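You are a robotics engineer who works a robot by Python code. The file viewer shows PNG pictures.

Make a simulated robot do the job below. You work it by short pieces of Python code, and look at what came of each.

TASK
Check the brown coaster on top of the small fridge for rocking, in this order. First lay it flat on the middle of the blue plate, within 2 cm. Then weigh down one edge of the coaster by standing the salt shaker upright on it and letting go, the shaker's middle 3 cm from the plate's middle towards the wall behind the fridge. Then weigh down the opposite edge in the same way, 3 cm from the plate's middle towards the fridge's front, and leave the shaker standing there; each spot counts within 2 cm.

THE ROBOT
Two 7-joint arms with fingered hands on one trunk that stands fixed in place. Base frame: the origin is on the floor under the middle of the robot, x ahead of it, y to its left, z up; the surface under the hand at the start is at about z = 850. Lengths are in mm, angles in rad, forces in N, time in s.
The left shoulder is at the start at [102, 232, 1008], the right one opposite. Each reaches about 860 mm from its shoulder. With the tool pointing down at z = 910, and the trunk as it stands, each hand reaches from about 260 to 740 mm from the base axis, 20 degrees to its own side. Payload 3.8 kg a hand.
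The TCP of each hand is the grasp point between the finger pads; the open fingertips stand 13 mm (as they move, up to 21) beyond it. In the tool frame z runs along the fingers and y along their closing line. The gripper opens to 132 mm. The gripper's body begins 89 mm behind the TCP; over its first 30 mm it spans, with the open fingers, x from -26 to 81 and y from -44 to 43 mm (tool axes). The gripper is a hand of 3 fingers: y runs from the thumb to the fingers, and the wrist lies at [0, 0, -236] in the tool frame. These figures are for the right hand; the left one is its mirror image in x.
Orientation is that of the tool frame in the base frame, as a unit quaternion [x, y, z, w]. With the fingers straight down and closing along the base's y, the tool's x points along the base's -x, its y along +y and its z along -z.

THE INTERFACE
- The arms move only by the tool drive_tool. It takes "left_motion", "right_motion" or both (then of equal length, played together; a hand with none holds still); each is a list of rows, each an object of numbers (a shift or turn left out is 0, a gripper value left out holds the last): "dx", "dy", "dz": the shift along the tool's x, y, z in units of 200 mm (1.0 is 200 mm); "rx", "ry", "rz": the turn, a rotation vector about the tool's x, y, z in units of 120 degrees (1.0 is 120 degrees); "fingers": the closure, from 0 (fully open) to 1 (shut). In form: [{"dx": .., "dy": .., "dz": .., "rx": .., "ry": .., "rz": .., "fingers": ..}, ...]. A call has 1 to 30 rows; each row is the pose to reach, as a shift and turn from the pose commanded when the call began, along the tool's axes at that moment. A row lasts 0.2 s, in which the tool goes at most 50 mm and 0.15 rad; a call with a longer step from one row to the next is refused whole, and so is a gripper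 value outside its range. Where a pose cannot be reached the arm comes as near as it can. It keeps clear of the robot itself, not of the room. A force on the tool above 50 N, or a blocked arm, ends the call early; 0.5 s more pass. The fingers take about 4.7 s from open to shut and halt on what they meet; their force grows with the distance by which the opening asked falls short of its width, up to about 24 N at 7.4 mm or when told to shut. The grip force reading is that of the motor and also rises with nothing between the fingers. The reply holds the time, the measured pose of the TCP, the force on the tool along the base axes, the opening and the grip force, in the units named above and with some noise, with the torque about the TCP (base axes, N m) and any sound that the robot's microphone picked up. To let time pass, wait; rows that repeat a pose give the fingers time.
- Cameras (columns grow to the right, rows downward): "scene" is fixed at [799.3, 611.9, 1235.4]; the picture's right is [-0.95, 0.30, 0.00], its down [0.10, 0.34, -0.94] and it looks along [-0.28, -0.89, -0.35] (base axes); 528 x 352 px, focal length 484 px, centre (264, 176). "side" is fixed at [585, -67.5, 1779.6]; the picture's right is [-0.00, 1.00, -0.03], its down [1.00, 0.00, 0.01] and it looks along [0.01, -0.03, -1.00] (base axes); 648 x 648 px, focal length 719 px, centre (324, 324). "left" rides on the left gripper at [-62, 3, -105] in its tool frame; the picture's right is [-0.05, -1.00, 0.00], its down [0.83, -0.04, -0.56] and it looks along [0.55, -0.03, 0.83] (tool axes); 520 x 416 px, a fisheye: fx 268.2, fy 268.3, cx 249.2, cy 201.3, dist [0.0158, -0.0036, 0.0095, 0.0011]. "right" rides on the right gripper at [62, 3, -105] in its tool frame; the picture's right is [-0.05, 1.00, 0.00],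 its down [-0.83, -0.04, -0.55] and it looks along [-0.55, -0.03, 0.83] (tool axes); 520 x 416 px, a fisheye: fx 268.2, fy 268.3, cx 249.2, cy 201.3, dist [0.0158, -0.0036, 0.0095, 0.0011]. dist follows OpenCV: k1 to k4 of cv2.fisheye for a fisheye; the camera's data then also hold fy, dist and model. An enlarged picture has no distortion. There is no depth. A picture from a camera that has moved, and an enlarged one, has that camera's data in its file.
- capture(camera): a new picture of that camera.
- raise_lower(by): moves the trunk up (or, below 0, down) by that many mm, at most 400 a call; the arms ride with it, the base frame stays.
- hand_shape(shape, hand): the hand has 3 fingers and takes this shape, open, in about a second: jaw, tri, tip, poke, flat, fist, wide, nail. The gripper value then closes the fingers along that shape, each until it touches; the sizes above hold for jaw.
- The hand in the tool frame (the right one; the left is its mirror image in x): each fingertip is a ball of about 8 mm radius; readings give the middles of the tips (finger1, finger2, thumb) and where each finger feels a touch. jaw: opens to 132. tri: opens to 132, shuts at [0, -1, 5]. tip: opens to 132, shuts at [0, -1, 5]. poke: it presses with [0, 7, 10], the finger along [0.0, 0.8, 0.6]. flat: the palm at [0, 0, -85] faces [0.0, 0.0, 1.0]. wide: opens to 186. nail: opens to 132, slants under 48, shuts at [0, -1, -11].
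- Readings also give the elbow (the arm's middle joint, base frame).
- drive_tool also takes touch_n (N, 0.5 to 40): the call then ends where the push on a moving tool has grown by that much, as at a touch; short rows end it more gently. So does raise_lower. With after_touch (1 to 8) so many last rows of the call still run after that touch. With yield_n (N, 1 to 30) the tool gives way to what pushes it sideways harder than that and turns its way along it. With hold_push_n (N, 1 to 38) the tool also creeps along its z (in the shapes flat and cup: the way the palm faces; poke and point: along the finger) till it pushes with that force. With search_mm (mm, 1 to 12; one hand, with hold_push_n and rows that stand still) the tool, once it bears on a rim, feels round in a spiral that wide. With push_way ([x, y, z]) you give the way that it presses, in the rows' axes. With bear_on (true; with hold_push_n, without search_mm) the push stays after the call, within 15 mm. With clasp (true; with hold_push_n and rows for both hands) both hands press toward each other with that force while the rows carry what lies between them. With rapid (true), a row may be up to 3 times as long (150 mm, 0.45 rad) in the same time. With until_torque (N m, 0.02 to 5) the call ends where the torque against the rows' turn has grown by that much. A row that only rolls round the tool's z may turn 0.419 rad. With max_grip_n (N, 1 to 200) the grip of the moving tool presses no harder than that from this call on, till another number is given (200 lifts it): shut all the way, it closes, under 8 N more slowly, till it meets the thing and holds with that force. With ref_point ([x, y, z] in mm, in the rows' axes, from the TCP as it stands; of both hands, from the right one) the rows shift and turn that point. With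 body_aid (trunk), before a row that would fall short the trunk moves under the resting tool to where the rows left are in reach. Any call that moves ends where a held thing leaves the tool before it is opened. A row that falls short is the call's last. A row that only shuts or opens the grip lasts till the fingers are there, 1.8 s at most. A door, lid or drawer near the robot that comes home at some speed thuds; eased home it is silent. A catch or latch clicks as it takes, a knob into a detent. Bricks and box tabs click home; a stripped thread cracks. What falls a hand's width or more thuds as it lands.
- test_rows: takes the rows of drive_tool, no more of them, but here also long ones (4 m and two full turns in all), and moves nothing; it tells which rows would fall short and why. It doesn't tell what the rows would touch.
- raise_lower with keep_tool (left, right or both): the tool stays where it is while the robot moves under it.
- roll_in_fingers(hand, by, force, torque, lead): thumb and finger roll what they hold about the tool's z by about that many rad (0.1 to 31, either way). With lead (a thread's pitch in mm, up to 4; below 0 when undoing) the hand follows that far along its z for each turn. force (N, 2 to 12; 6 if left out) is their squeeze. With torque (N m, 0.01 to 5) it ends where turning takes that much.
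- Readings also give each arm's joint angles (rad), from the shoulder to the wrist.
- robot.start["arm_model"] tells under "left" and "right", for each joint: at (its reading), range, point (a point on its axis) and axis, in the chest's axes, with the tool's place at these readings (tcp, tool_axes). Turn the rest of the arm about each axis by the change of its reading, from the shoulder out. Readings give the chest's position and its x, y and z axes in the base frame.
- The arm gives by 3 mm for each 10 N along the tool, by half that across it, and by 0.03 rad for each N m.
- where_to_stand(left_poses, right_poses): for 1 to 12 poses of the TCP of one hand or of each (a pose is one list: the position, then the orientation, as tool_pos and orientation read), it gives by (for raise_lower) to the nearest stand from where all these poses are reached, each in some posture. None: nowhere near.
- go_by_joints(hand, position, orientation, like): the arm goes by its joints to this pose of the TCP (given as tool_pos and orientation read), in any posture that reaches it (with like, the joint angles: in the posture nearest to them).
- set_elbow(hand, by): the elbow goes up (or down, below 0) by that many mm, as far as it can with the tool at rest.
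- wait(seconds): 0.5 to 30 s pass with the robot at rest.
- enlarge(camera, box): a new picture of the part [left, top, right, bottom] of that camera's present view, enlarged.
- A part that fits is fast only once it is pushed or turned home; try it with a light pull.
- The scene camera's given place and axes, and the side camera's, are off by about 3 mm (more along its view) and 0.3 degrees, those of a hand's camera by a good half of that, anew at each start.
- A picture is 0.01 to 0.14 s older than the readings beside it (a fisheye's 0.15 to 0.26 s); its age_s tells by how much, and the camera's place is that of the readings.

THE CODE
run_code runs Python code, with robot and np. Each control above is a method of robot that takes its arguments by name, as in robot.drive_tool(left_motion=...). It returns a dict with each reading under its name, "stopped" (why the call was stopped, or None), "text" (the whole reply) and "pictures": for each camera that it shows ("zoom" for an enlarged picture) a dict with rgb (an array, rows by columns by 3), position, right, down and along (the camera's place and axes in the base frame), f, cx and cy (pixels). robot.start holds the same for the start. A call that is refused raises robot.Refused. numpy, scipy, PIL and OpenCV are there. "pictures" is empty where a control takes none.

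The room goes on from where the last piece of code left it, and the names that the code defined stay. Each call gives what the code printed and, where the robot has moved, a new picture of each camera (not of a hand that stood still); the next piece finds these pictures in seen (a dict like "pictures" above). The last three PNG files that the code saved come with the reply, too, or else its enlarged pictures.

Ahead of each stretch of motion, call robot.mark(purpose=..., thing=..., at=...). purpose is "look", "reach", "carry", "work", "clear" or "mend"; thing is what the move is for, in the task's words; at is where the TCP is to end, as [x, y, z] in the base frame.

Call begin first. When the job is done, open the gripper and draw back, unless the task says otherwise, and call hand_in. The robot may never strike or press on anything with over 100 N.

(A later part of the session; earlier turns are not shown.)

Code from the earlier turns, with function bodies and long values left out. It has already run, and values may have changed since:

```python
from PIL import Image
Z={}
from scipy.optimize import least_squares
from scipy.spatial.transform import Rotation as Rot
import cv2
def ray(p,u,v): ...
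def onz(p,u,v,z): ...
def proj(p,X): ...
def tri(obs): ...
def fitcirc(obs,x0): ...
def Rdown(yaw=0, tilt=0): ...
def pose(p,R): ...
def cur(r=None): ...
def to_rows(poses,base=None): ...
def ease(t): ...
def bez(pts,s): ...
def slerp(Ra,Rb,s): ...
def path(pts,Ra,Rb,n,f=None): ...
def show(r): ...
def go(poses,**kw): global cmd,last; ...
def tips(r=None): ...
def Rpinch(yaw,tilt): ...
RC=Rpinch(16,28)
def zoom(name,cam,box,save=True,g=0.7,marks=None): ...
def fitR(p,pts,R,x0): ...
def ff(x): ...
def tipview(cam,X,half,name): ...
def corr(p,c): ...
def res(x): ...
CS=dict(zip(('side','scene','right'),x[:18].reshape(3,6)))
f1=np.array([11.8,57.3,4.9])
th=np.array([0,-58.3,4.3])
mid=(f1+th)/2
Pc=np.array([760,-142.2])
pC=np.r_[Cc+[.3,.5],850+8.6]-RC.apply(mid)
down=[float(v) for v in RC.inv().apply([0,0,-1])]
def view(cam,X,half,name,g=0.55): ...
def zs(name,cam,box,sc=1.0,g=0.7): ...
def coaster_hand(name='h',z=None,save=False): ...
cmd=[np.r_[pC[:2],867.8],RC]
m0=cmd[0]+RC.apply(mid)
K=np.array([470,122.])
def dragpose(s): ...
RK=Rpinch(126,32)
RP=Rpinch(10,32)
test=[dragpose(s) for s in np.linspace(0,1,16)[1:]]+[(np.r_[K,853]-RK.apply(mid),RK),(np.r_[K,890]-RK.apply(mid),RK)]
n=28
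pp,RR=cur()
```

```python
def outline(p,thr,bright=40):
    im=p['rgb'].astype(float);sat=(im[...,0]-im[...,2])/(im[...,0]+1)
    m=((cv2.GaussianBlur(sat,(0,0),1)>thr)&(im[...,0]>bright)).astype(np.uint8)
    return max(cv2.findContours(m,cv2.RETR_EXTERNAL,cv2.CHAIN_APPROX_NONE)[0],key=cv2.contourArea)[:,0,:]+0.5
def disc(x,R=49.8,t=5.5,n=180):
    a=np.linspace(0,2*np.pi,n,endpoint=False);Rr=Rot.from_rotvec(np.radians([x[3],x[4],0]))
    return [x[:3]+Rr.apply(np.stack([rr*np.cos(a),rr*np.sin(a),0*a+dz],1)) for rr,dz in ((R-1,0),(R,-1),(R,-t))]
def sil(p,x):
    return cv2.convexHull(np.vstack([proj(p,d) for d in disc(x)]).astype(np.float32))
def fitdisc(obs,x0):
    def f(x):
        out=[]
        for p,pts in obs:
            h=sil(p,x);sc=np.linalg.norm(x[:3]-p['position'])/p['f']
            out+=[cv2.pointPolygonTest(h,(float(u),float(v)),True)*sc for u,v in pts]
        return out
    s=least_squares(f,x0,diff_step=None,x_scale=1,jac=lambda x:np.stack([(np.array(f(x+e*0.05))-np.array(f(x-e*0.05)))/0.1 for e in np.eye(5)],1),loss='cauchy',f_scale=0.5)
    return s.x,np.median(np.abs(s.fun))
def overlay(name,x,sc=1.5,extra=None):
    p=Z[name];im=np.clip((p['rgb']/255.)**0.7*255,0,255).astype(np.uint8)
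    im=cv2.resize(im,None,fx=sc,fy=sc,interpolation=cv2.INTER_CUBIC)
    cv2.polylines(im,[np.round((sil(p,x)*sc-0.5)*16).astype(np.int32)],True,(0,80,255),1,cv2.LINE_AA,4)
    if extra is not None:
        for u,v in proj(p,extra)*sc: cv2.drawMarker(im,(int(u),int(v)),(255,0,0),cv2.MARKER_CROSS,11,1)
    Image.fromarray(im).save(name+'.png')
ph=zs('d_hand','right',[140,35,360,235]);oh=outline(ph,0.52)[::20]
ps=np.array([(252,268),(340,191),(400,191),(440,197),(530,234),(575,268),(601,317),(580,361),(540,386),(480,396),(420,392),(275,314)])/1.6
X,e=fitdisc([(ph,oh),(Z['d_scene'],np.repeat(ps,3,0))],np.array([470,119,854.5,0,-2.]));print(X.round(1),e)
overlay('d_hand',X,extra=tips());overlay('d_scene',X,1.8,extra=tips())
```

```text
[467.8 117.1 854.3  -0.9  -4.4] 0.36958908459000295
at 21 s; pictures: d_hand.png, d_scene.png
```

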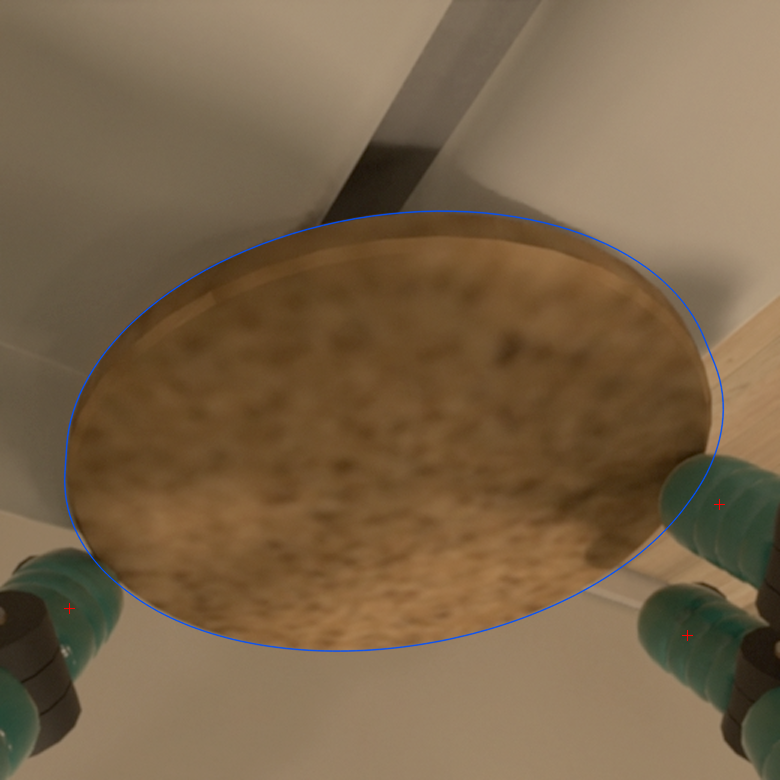

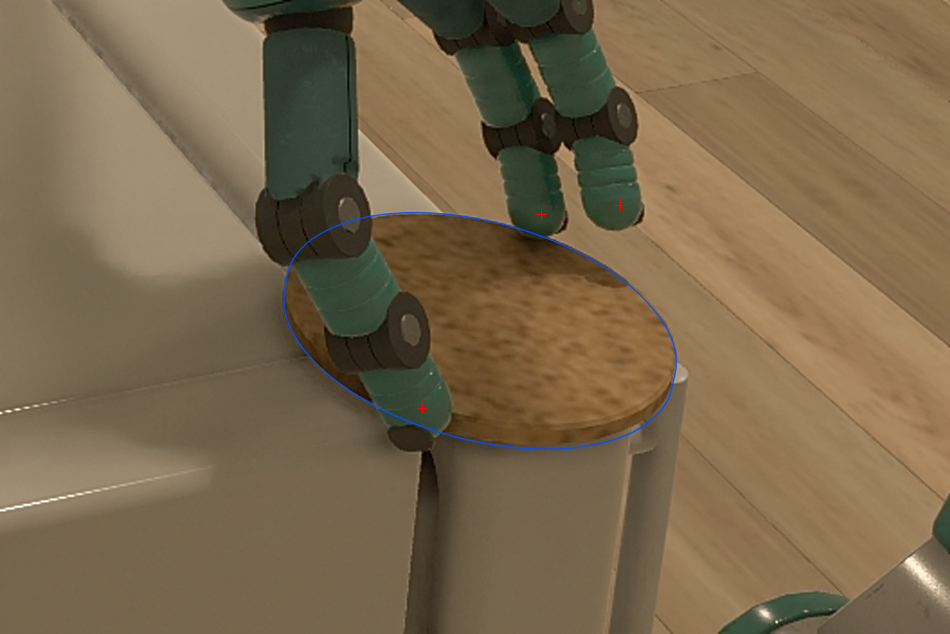

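```python
oh2=np.array([q for q in outline(ph,0.52)[::15] if q[0]*1.5<620 and not(q[0]*1.5<130 and q[1]*1.5>540)]+[np.array(q)/1.5 for q in [(711,412),(706,370),(690,331),(660,290),(630,266),(706,450),(650,537)]*2])
for obs in ([(ph,oh2)],[(ph,oh2),(Z['d_scene'],np.repeat(ps,3,0))],[(Z['d_scene'],ps)]):
    X,e=fitdisc(obs,np.array([469,119,853.5,0,-2.]));print(X.round(1),round(e,2))
pz=zs('d_side','side',[440,170,560,290])
overlay('d_side',np.array([468.5,118,853.5,0,-2.]),1.2,extra=np.vstack([tips(),[503,154,846],[440,60,840]]))
```

```text
[ 4.675e+02  1.187e+02  8.527e+02 -3.000e-01 -3.600e+00] 0.1
[468.  117.4 854.3  -1.   -4.3] 0.28
[ 4.667e+02  1.149e+02  8.531e+02 -4.000e-01 -4.300e+00] 0.22
at 21 s; pictures: d_side.png
```

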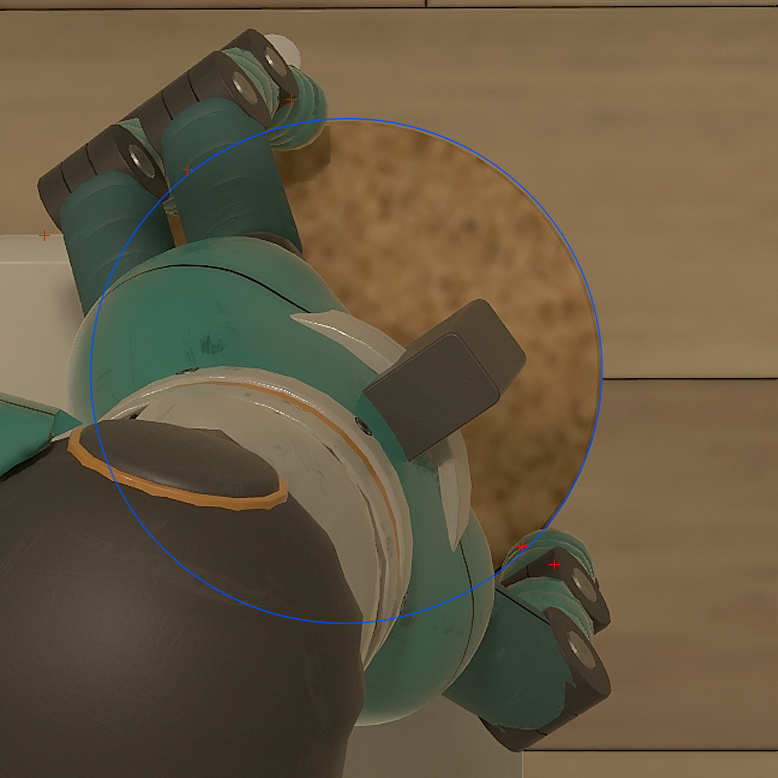

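```python
cmd=[np.array([466.8,123.4,865.8]),Rpinch(126,28)]
print((cmd[1].inv()*cur()[1]).as_rotvec())
def Rgrip(psi,tilt,slope):
    a=(f1-th)/np.linalg.norm(f1-th);z=np.array([0,0,1.]);z=z-a*(a@z);z/=np.linalg.norm(z)
    A=np.array([np.cos(np.radians(psi)),np.sin(np.radians(psi)),slope]);A/=np.linalg.norm(A)
    out=np.array([np.sin(np.radians(psi)),-np.cos(np.radians(psi)),0]);dn=np.array([0,0,-1.]);dn=dn-A*(A@dn);dn/=np.linalg.norm(dn)
    Zb=np.cos(np.radians(tilt))*dn+np.sin(np.radians(tilt))*out
    return Rot.from_matrix(np.stack([A,Zb,np.cross(A,Zb)],1)@np.stack([a,z,np.cross(a,z)],1).T)
mA=cmd[0]+cmd[1].apply(mid)
sh=np.array([-2.5,3,0])
R1=Rpinch(130,28)
RG=Rgrip(228,31,-0.03)
Cn=np.array([468.3,118.3])+sh[:2]
mG=np.r_[Cn+[-1,1],851.5]
poses=[(mA+sh*s-slerp(cmd[1],R1,s).apply(mid),slerp(cmd[1],R1,s),None) for s in (0.5,1)]
mB=mA+sh+[0,0,1]
poses+=[(mB-R1.apply(mid),R1,0.17)]*2
for s in (0.2,0.5,0.8,1,1):
    R=slerp(R1,RG,s);poses.append((mB+(mG-mB)*s-R.apply(mid),R,0.17))
print(np.degrees((R1.inv()*RG).as_rotvec()),mB,mG,(poses[-1][0]+RG.apply([f1,th])).round(1))
robot.mark(purpose='reach',thing='brown coaster',at=[float(v) for v in poses[-1][0]])
r=go(poses[:3]+[poses[3]]*3+poses[4:],touch_n=5)
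print(tips().round(1))
ph=zs('e_hand','right',[110,35,390,255],1.4);zs('e_scene','scene',[300,232,480,352],1.6);
```

```text
[ 0.00583926 -0.0015048  -0.00083377]
[-0.08423486 -3.03045302 -2.54806083] [466.280378   124.05487002 859.9590594 ] [464.8 122.3 851.5] [[425.9  79.1 849.8]
 [503.7 165.5 853.2]]
clock: 23.4
right_tool_pos: [462.8, 123.6, 860.6]
right_orientation: [0.883, -0.388, -0.248, -0.093]
right_ft_force: [0.3, -0.7, -0.1]
right_wrist_torque: [0.02, -0.01, 0.02]
right_finger_gap: 108.8
right_finger_force: 0.0
right_shape: jaw
right_fingertips: [[12.2, 62.1, 5.5], [-12.3, 62.2, 4.7], [-0.1, -64.4, 4.3]]
right_joint angles: [2.103, 0.527, -1.103, 1.316, -1.147, 1.529, 0.536]
right_elbow: [427.2, -225.8, 1005.0]
right joints allow a turn about the tool's z of: [3.316, -3.491]
chest position: [55.8, 0.4, 994.8]
[[422.4  75.4 851.4]
 [408.5  90.7 864.6]
 [508.2 169.1 855.1]]
at 23 s; pictures: scene, right, side, e_hand.png, e_scene.png
```

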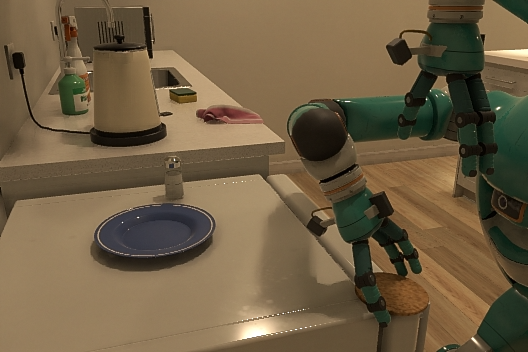

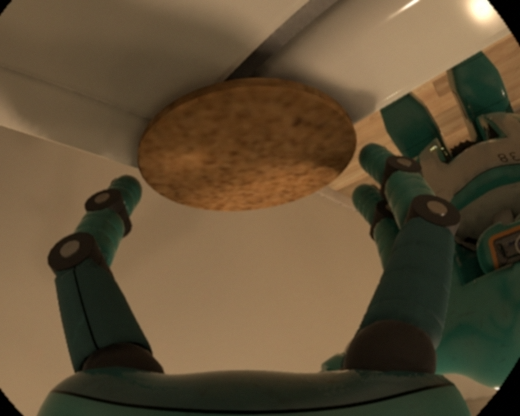

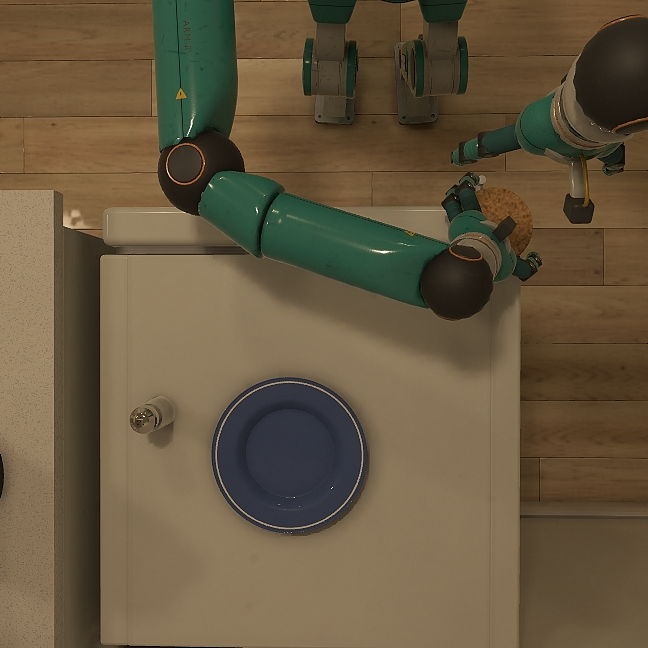

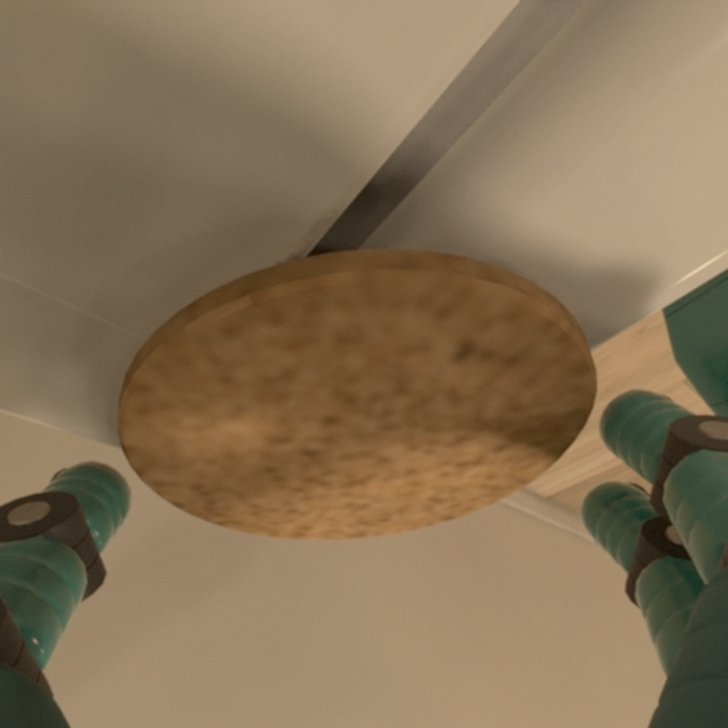

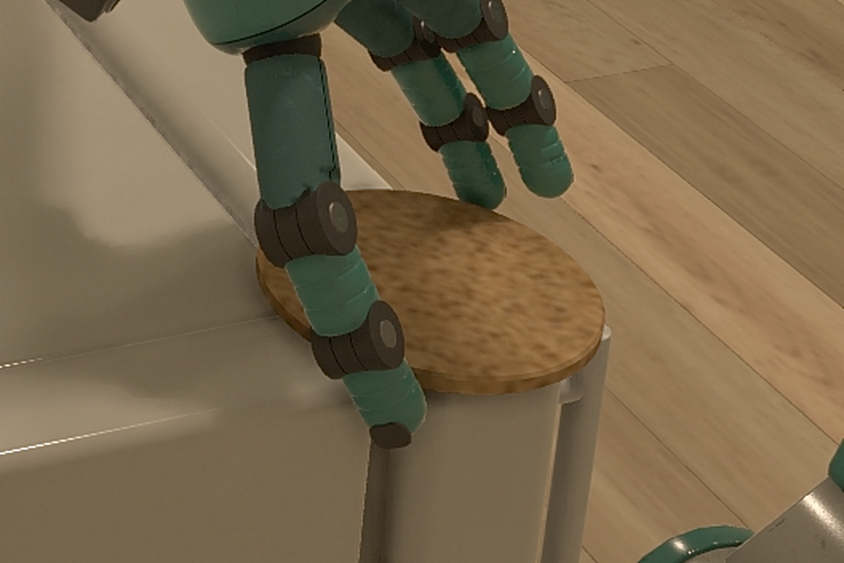

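```python
oh=np.array([q for q in outline(ph,0.52)[::15] if q[0]*1.4<480]+[np.array(q)/1.4 for q in [(597,378),(591,349),(570,313),(540,286),(590,412),(560,457),(520,489)]*2])
X,e=fitdisc([(ph,oh)],np.array([466,119,853.5,0,-3.]));print(X.round(1).tolist(),round(e,2))
overlay('e_hand',X,1.4,extra=tips())
Rr=Rot.from_rotvec(np.radians([X[3],X[4],0]))
pp,RR=cur()
print('cmd',cmd[0].round(1),'meas',pp,'cam in tool',RR.inv().apply(seen['right']['position']-pp).round(1))
print('tips at contact in coaster frame',Rr.inv().apply(pp+RR.apply([f1,th,mid,[-11.8,52,5]])-X[:3]).round(1))
```

```text
[466.4, 118.8, 852.1, -0.3, -3.6] 0.1
cmd [462.7 124.  858.5] meas [462.8 123.6 860.6] cam in tool [  62.     2.6 -103.7]
tips at contact in coaster frame [[-40.4 -40.1   2.2]
 [ 37.6  46.    1. ]
 [ -1.4   3.    1.6]
 [-49.4 -21.4  14.7]]
at 23 s; pictures: e_hand.png
```

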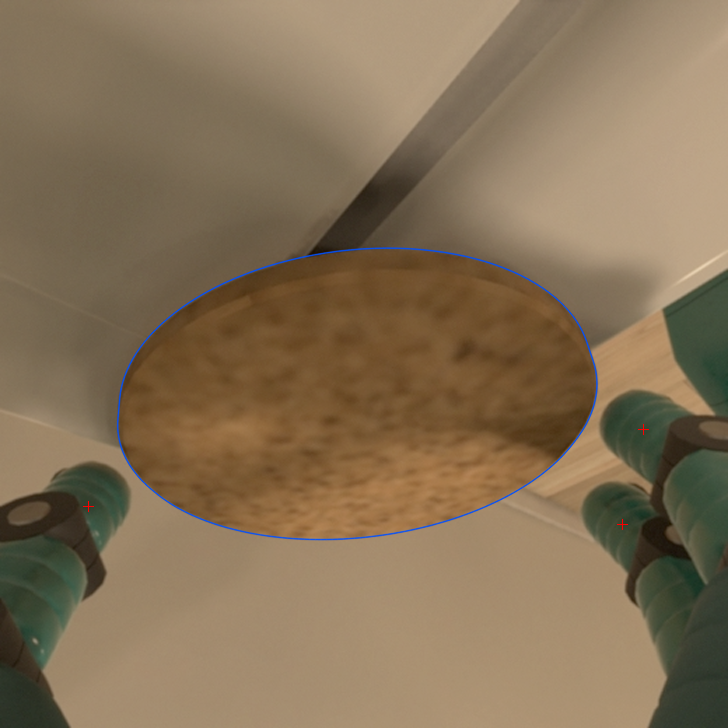

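```python
cmd=[np.array([462.8,123.7,860.2]),RG]
g=cmd[0]+[1.2,-0.6,-2.8]
robot.mark(purpose='reach',thing='brown coaster',at=[float(v) for v in g])
r=go([(g,RG,0.17),(g,RG,0.17),(g,RG,0.36),(g,RG,0.36)],max_grip_n=6)
print(tips().round(1))
ph=zs('f_hand','right',[110,35,390,255],1.4);zs('f_scene','scene',[300,232,480,352],1.6);
```

```text
clock: 25.2
right_tool_pos: [463.8, 122.7, 856.5]
right_orientation: [0.883, -0.387, -0.249, -0.092]
right_ft_force: [0.3, 0.7, 0.8]
right_mean force: [0.16, 0.25, 0.04]
right_wrist_torque: [-0.01, -0.04, 0.05]
right_finger_gap: 91.6
right_finger_force: 5.8
right_shape: jaw
right_fingertips: [[12.2, 57.1, 5.1], [-12.3, 50.4, 6.4], [1.2, -55.2, 4.6]]
right_touch: [[12.5, 51.1, 5.0], -, [2.1, -47.7, 2.1]]
right_joint angles: [2.098, 0.525, -1.107, 1.312, -1.15, 1.525, 0.531]
right_elbow: [426.5, -227.9, 1002.8]
right joints allow a turn about the tool's z of: [3.316, -3.491]
chest position: [55.9, 0.5, 994.8]
[[427.3  77.7 847.6]
 [417.6  98.4 858.8]
 [503.1 161.3 850.3]]
at 25 s; pictures: scene, right, side, f_hand.png, f_scene.png
```

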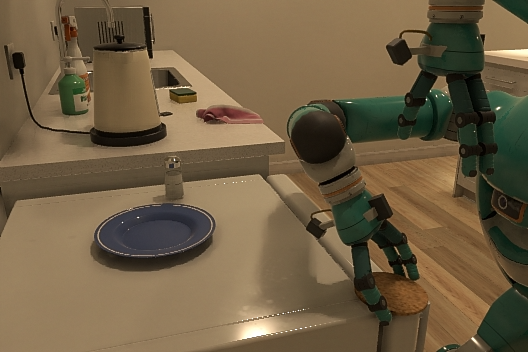

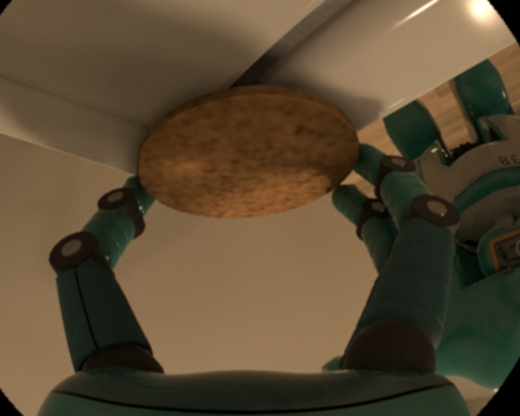

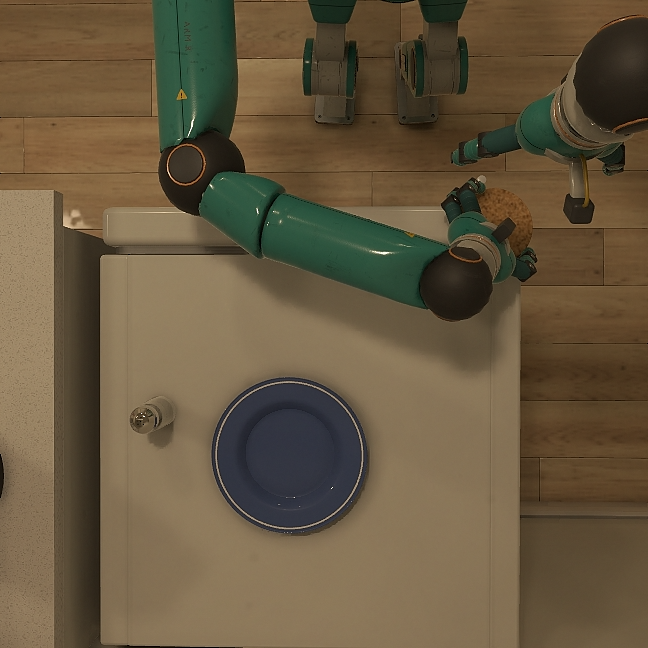

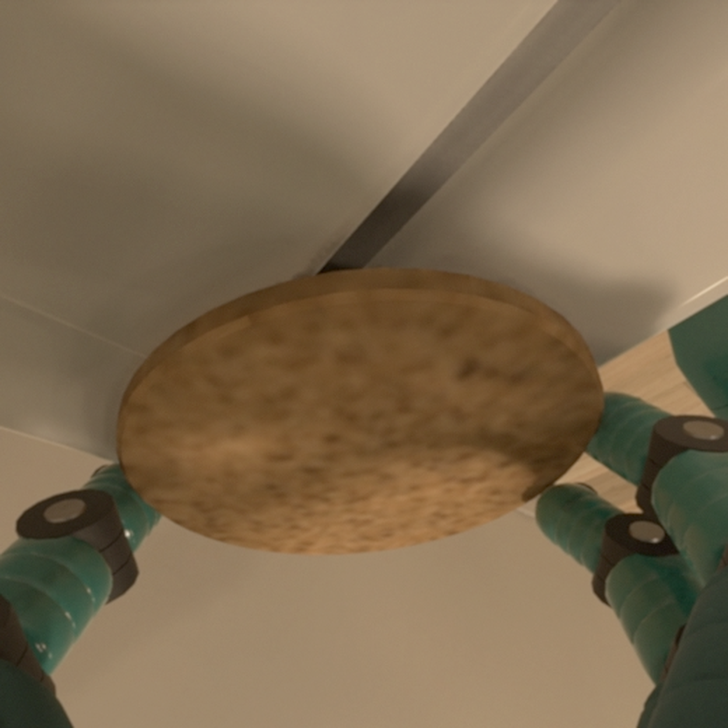

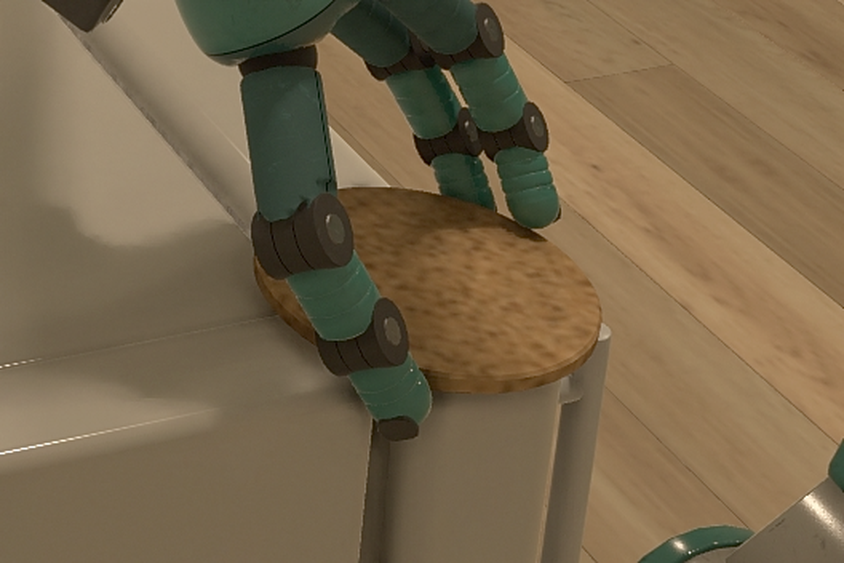

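```python
mS=cmd[0]+cmd[1].apply(mid)
RP=Rgrip(100,31,0.0)
robot.mark(purpose='carry',thing='brown coaster',at=[float(v) for v in np.r_[Pc,871]-RP.apply(mid)])
poses=[]
for d,psi,sl in (([0,0,4],228,-.03),([0,0,11],228,-.025),([1,-1,19],228,-.02),([6,-6,26],226,-.01),([15,-15,32],223,0)):
    R=Rgrip(psi,31,sl);poses.append((mS+d-R.apply(mid),R,None))
r=go(poses)
print(tips().round(1))
ph=zs('g_hand','right',[110,35,390,255],1.4);zs('g_scene','scene',[280,212,460,332],1.6)
pp,RR=cur();m=pp+RR.apply(mid)
X,e=fitdisc([(ph,outline(ph,0.52)[::15])],np.r_[m+[0,0,3],0,0]);print(X.round(1).tolist(),round(e,2),m.round(1))
overlay('g_hand',X,1.4,extra=tips())
```

```text
clock: 26.6
right_tool_pos: [479.9, 107.4, 887.6]
right_orientation: [0.864, -0.426, -0.252, -0.093]
right_ft_force: [0.2, -0.5, -0.3]
right_wrist_torque: [-0.01, 0.0, 0.0]
right_finger_gap: 89.1
right_finger_force: 5.8
right_shape: jaw
right_fingertips: [[12.2, 57.1, 5.1], [-12.7, 47.7, 6.4], [0.4, -54.0, 5.6]]
right_touch: [[10.5, 51.6, 4.6], -, [1.8, -48.2, 1.9]]
right_joint angles: [2.136, 0.569, -1.082, 1.283, -1.112, 1.567, 0.588]
right_elbow: [425.8, -239.7, 1017.8]
right joints allow a turn about the tool's z of: [3.142, -3.665]
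chest position: [55.8, 0.4, 994.8]
[[439.6  65.5 880. ]
 [433.8  89.  891.2]
 [520.4 142.7 879.7]]
[482.2, 102.0, 885.0, -2.7, -3.7] 0.24 [481.7 105.4 880.6]
at 27 s; pictures: scene, right, side, g_scene.png, g_hand.png
```

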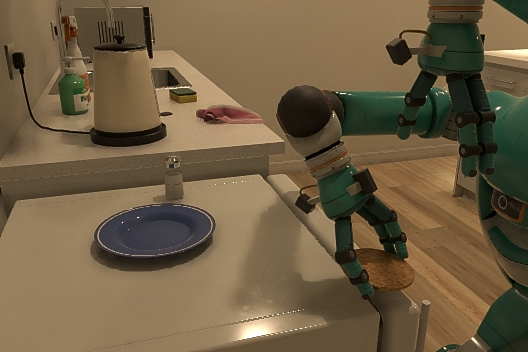

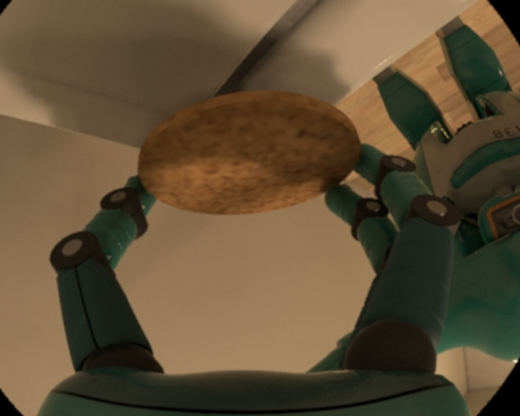

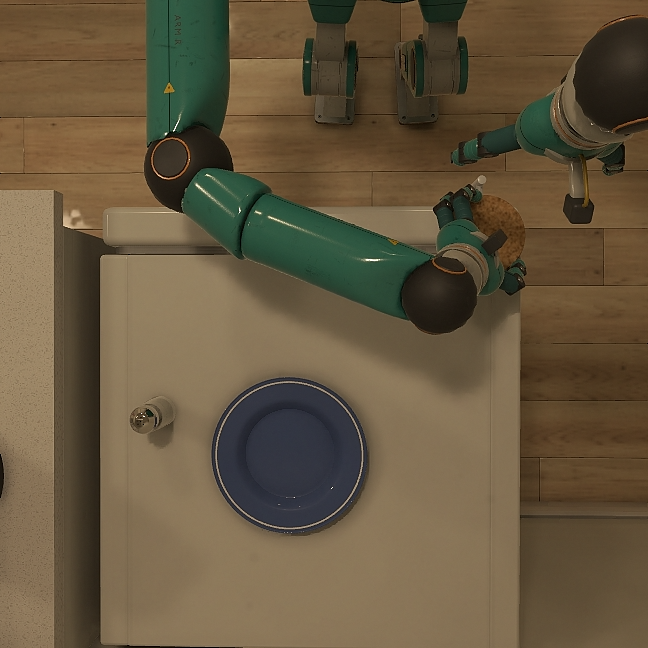

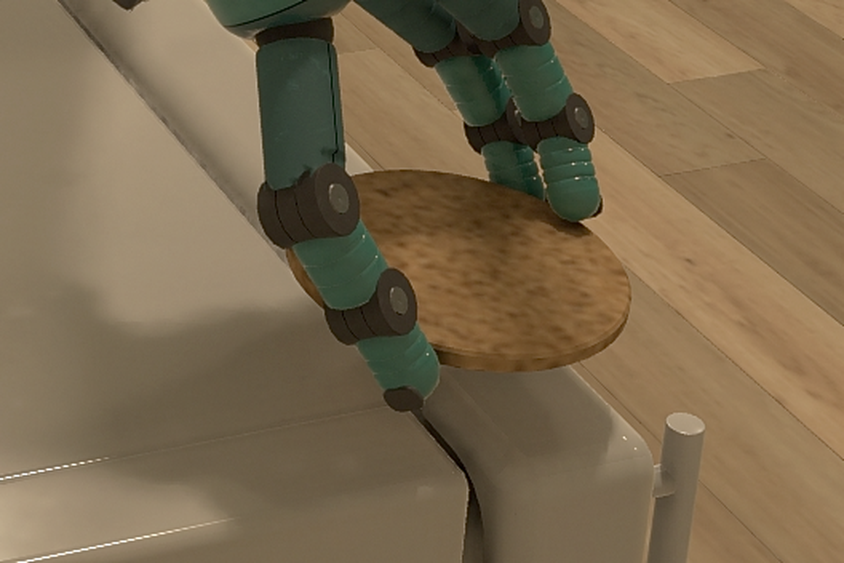

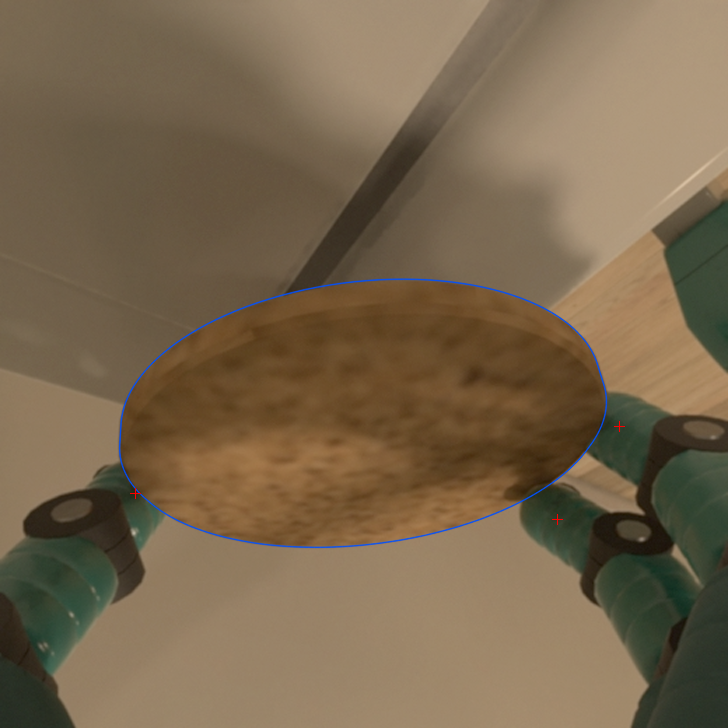

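```python
mS=cmd[0]+cmd[1].apply(mid);mE=np.array([763,-143.6,886])
poses=[];n=24
for i in range(1,n+1):
    s=ease(i/n);R=Rgrip(223-123*s,31+2*s,0)
    poses.append((bez([mS,[570,15,908],[745,-128,915],mE],s)-R.apply(mid),R,None))
t=robot.test_rows(right_motion=to_rows(poses))['text'];print(t)
if t.startswith('every'):
    r=go(poses)
    print(tips().round(1))
    ph=zs('h_hand','right',[110,35,390,255],1.4);zs('h_scene','scene',[85,175,225,269],1.6);zs('h_side','side',[200,366,380,546])
    pp,RR=cur();m=pp+RR.apply(mid)
    X,e=fitdisc([(ph,outline(ph,0.52)[::15])],np.r_[m+[0,0,3],0,0]);print(X.round(1).tolist(),round(e,2),m.round(1))
    overlay('h_hand',X,1.4,extra=tips())
```

```text
every row is in reach
right fingertips at the last pose, as now bent (base frame): [[753.0, -86.0, 884.0], [775.0, -95.0, 896.0], [773.0, -196.0, 884.0]]
clock: 31.7
right_tool_pos: [765.8, -143.1, 891.2]
right_orientation: [-0.035, 0.958, 0.042, 0.281]
right_ft_force: [-0.8, -0.1, -0.6]
right_wrist_torque: [0.01, 0.0, 0.01]
right_finger_gap: 89.0
right_finger_force: 6.0
right_shape: jaw
right_fingertips: [[12.2, 57.1, 5.1], [-12.7, 47.7, 6.4], [0.4, -54.0, 5.6]]
right_touch: [[10.8, 50.4, 5.1], -, [2.1, -48.4, 1.9]]
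right_joint angles: [2.185, 0.939, -1.339, 1.189, -1.749, 1.183, 2.286]
right_elbow: [403.8, -346.8, 1058.2]
right joints allow a turn about the tool's z of: [0.698, -5.236]
chest position: [55.7, 0.4, 995.4]
[[ 753.1  -86.4  883.8]
 [ 775.6  -94.5  895.6]
 [ 773.4 -196.2  883. ]]
[761.1, -141.1, 887.9, -1.1, 3.0] 0.08 [ 763.4 -143.4  884.1]
at 32 s; pictures: scene, right, side, h_scene.png, h_side.png, h_hand.png
```

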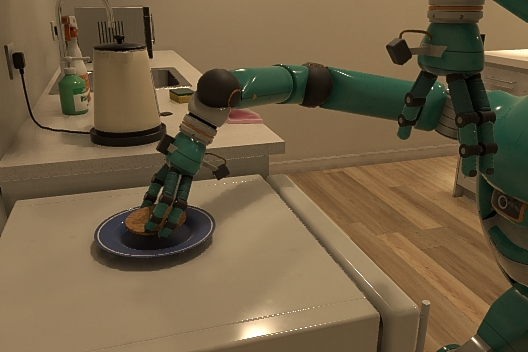

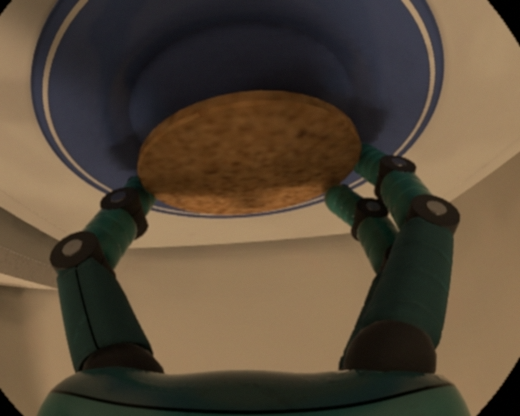

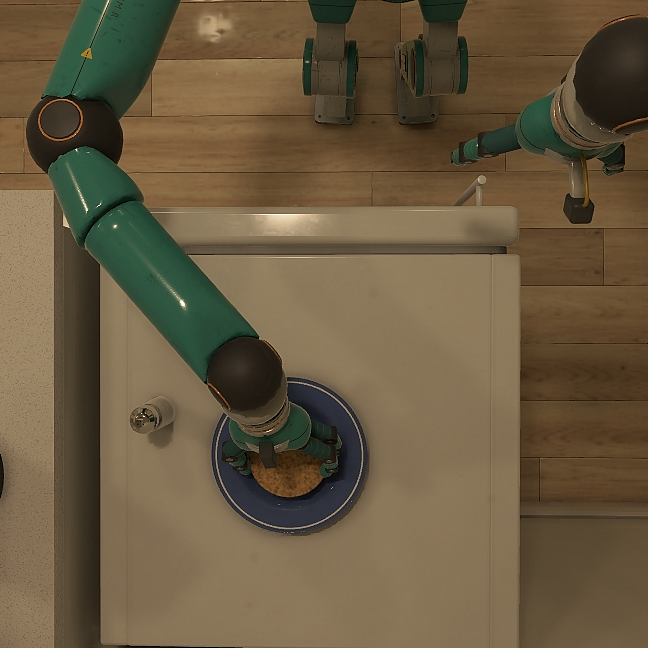

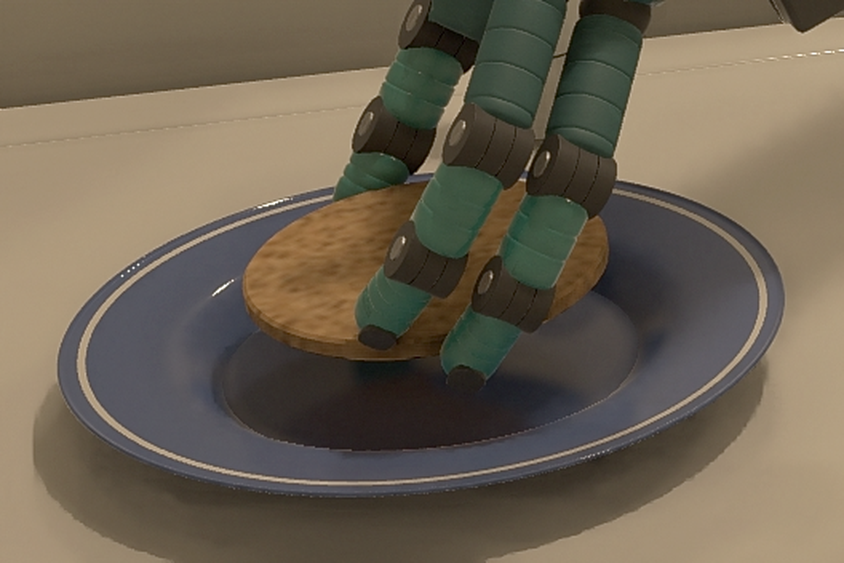

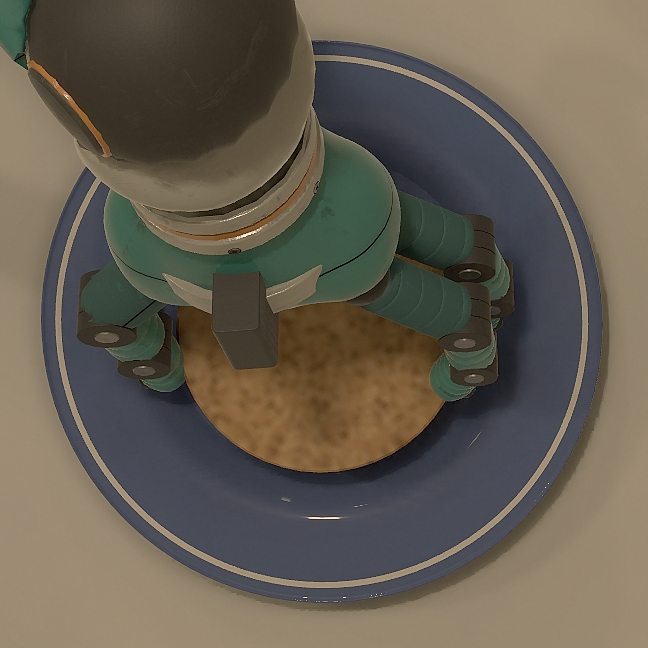

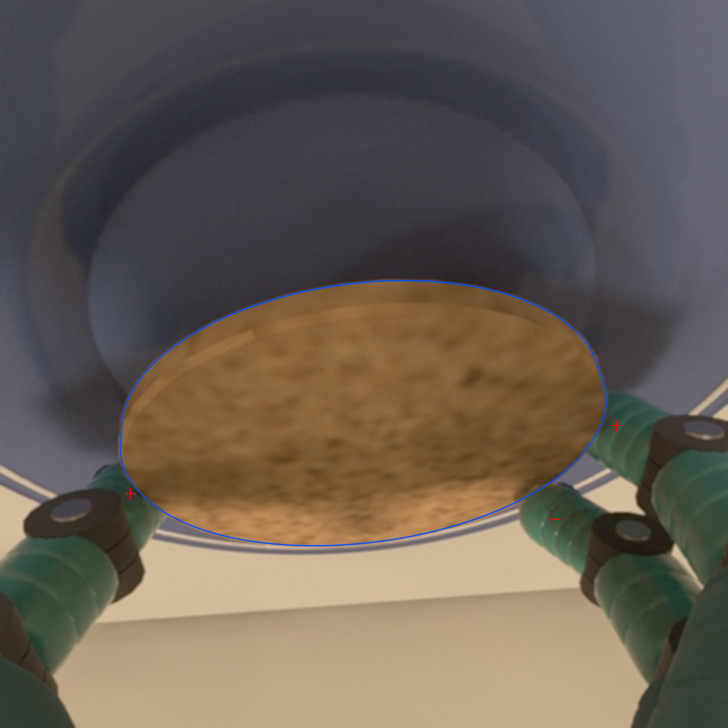

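```python
wp=np.array([(89,290),(100,236),(140,176),(200,131),(280,103),(360,95),(440,105),(520,140),(570,190),(593,245),(102,355)])/1.4
print('well hand',fitR(Z['h_hand'],wp,56.7,[760,-142,858]))
sp=[(320,472),(240,448),(200,404),(181,350),(400,448),(430,418)]
s=least_squares(lambda x:[np.linalg.norm(onz(Z['h_side'],u,v,886)[:2]-x[:2])-x[2] for u,v in sp],[760,-142,50]);print('coaster side',s.x.round(1),s.fun.round(1))
pr=corr(seen['right'],CS['right'])
print('line hand',fitR(pr,[(47,75),(56,30),(72,0),(60,135),(100,186),(432,60),(425,25),(411,0),(425,115)],93.1,[760,-142,870]))
```

```text
well hand (array([ 760.2, -142.7,  855.4]), array([-0.2,  0. ,  0.2,  0.2, -0. , -0.2, -0.1, -0. , -0. ,  0.1, -0. ]))
coaster side [ 761.3 -141.5   48.4] [-0.2  0.2 -0.1  0.   0.2 -0.1]
line hand (array([ 760. , -142.4,  868.6]), array([-1. ,  0.9,  1.8, -3.2,  1.8, -1.1,  0.1,  0.3,  0.1]))
at 32 s; pictures: none, as the robot has not moved
```

```python
p0=cmd[0]+[-1,-1,0];R=cmd[1]
robot.mark(purpose='carry',thing='brown coaster',at=[float(v) for v in p0-[0,0,15]])
r=go([(p0-[0,0,z],R,None) for z in [3,6,8]+list(np.arange(9,20,0.8))],touch_n=1.5)
print(tips().round(1))
pp,RR=cur()
for t in r.get('right_touch',[]): 
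    print(t, (pp+RR.apply(t)).round(1) if t is not None else None)
zs('i_scene','scene',[85,175,225,269],1.6);
```

```text
clock: 34.9
right_tool_pos: [764.8, -143.6, 877.5]
right_orientation: [-0.035, 0.958, 0.042, 0.28]
right_ft_force: [0.2, -0.5, -0.4]
right_wrist_torque: [0.0, -0.01, -0.01]
right_finger_gap: 89.1
right_finger_force: 5.6
right_shape: jaw
right_fingertips: [[12.2, 57.1, 5.1], [-12.7, 47.7, 6.4], [0.4, -54.0, 5.6]]
right_touch: [[11.9, 50.6, 5.1], -, [1.8, -47.8, 2.8]]
right_joint angles: [2.161, 0.944, -1.342, 1.21, -1.765, 1.162, 2.304]
right_elbow: [402.8, -350.7, 1050.7]
right joints allow a turn about the tool's z of: [0.698, -5.236]
chest position: [55.7, 0.4, 995.4]
stopped in row 13 (right hand): the force on the tool changed by as much as was asked; the commanded pose now lies on the row's line, as far along as the tool got
[[ 752.1  -86.9  870.1]
 [ 774.6  -95.   881.9]
 [ 772.3 -196.7  869.3]]
[11.9, 50.6, 5.1] [752.9 -93.3 869.9]
None None
[1.8, -47.8, 2.8] [ 769.1 -190.9  871.3]
at 35 s; pictures: scene, right, side, i_scene.png
```

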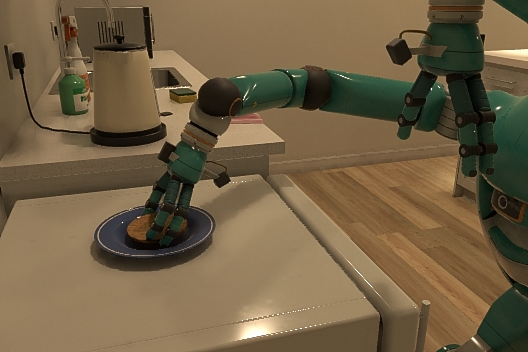

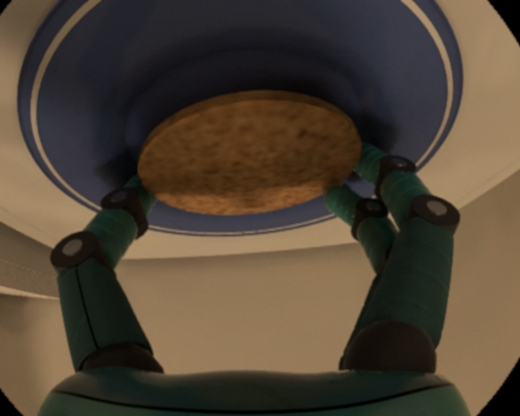

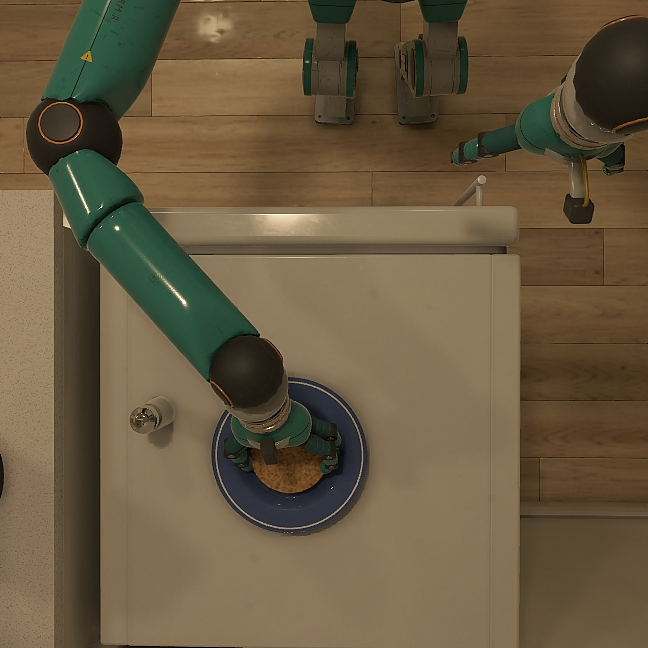

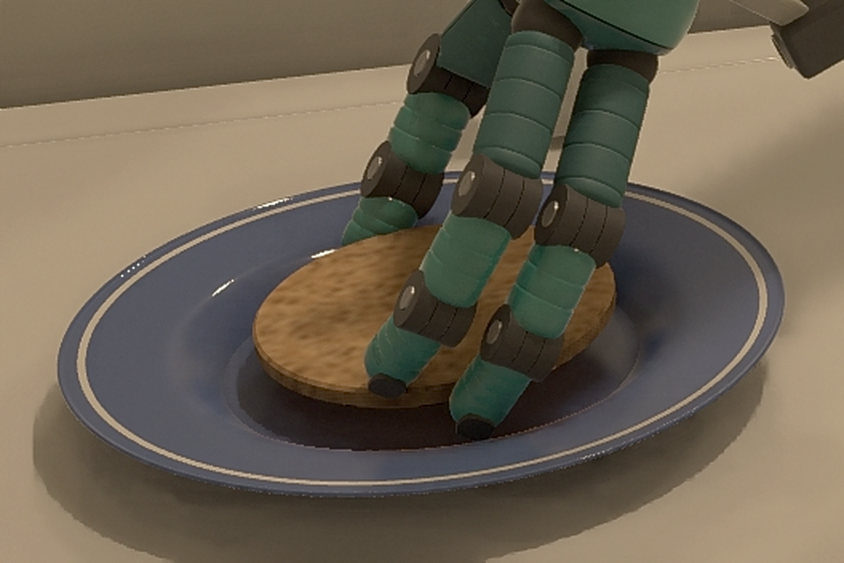

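```python
cmd=[cmd[0],R];p0=cmd[0].copy()
robot.mark(purpose='clear',thing='brown coaster',at=[float(v) for v in p0+[-12,0,36]])
poses=[(p0+[0,0,z],R,f) for z,f in ((0.3,0.30),(1,0.27),(2,0.24),(3,0.21),(4,0.20),(6,0.19),(12,0.19))]+[(p0+[-3,0,23],R,0.19),(p0+[-12,0,36],R,0.19)]
r=go(poses)
zs('j_scene','scene',[85,175,225,269],1.6);zs('j_side','side',[200,366,380,546])
ph=zs('j_hand','right',[110,0,390,220],1.4)
X,e=fitdisc([(ph,outline(ph,0.52)[::15])],np.r_[760,-142,862,0,0.]);print(X.round(1).tolist(),round(e,2))
overlay('j_hand',X,1.4)
```

```text
clock: 37.7
right_tool_pos: [751.7, -144.3, 913.7]
right_orientation: [-0.035, 0.958, 0.042, 0.281]
right_ft_force: [-0.3, 0.6, 0.3]
right_wrist_torque: [0.03, -0.04, 0.01]
right_finger_gap: 106.8
right_finger_force: 0.0
right_shape: jaw
right_fingertips: [[12.4, 60.7, 4.8], [-12.1, 62.3, 5.2], [-0.1, -63.3, 4.1]]
right_joint angles: [2.211, 0.974, -1.319, 1.246, -1.742, 1.229, 2.307]
right_elbow: [397.1, -357.8, 1066.0]
right joints allow a turn about the tool's z of: [0.698, -5.236]
chest position: [56.4, -0.1, 995.9]
[754.3, -145.5, 864.3, 0.2, 0.8] 0.13
at 38 s; pictures: scene, right, side, j_scene.png, j_side.png, j_hand.png
```

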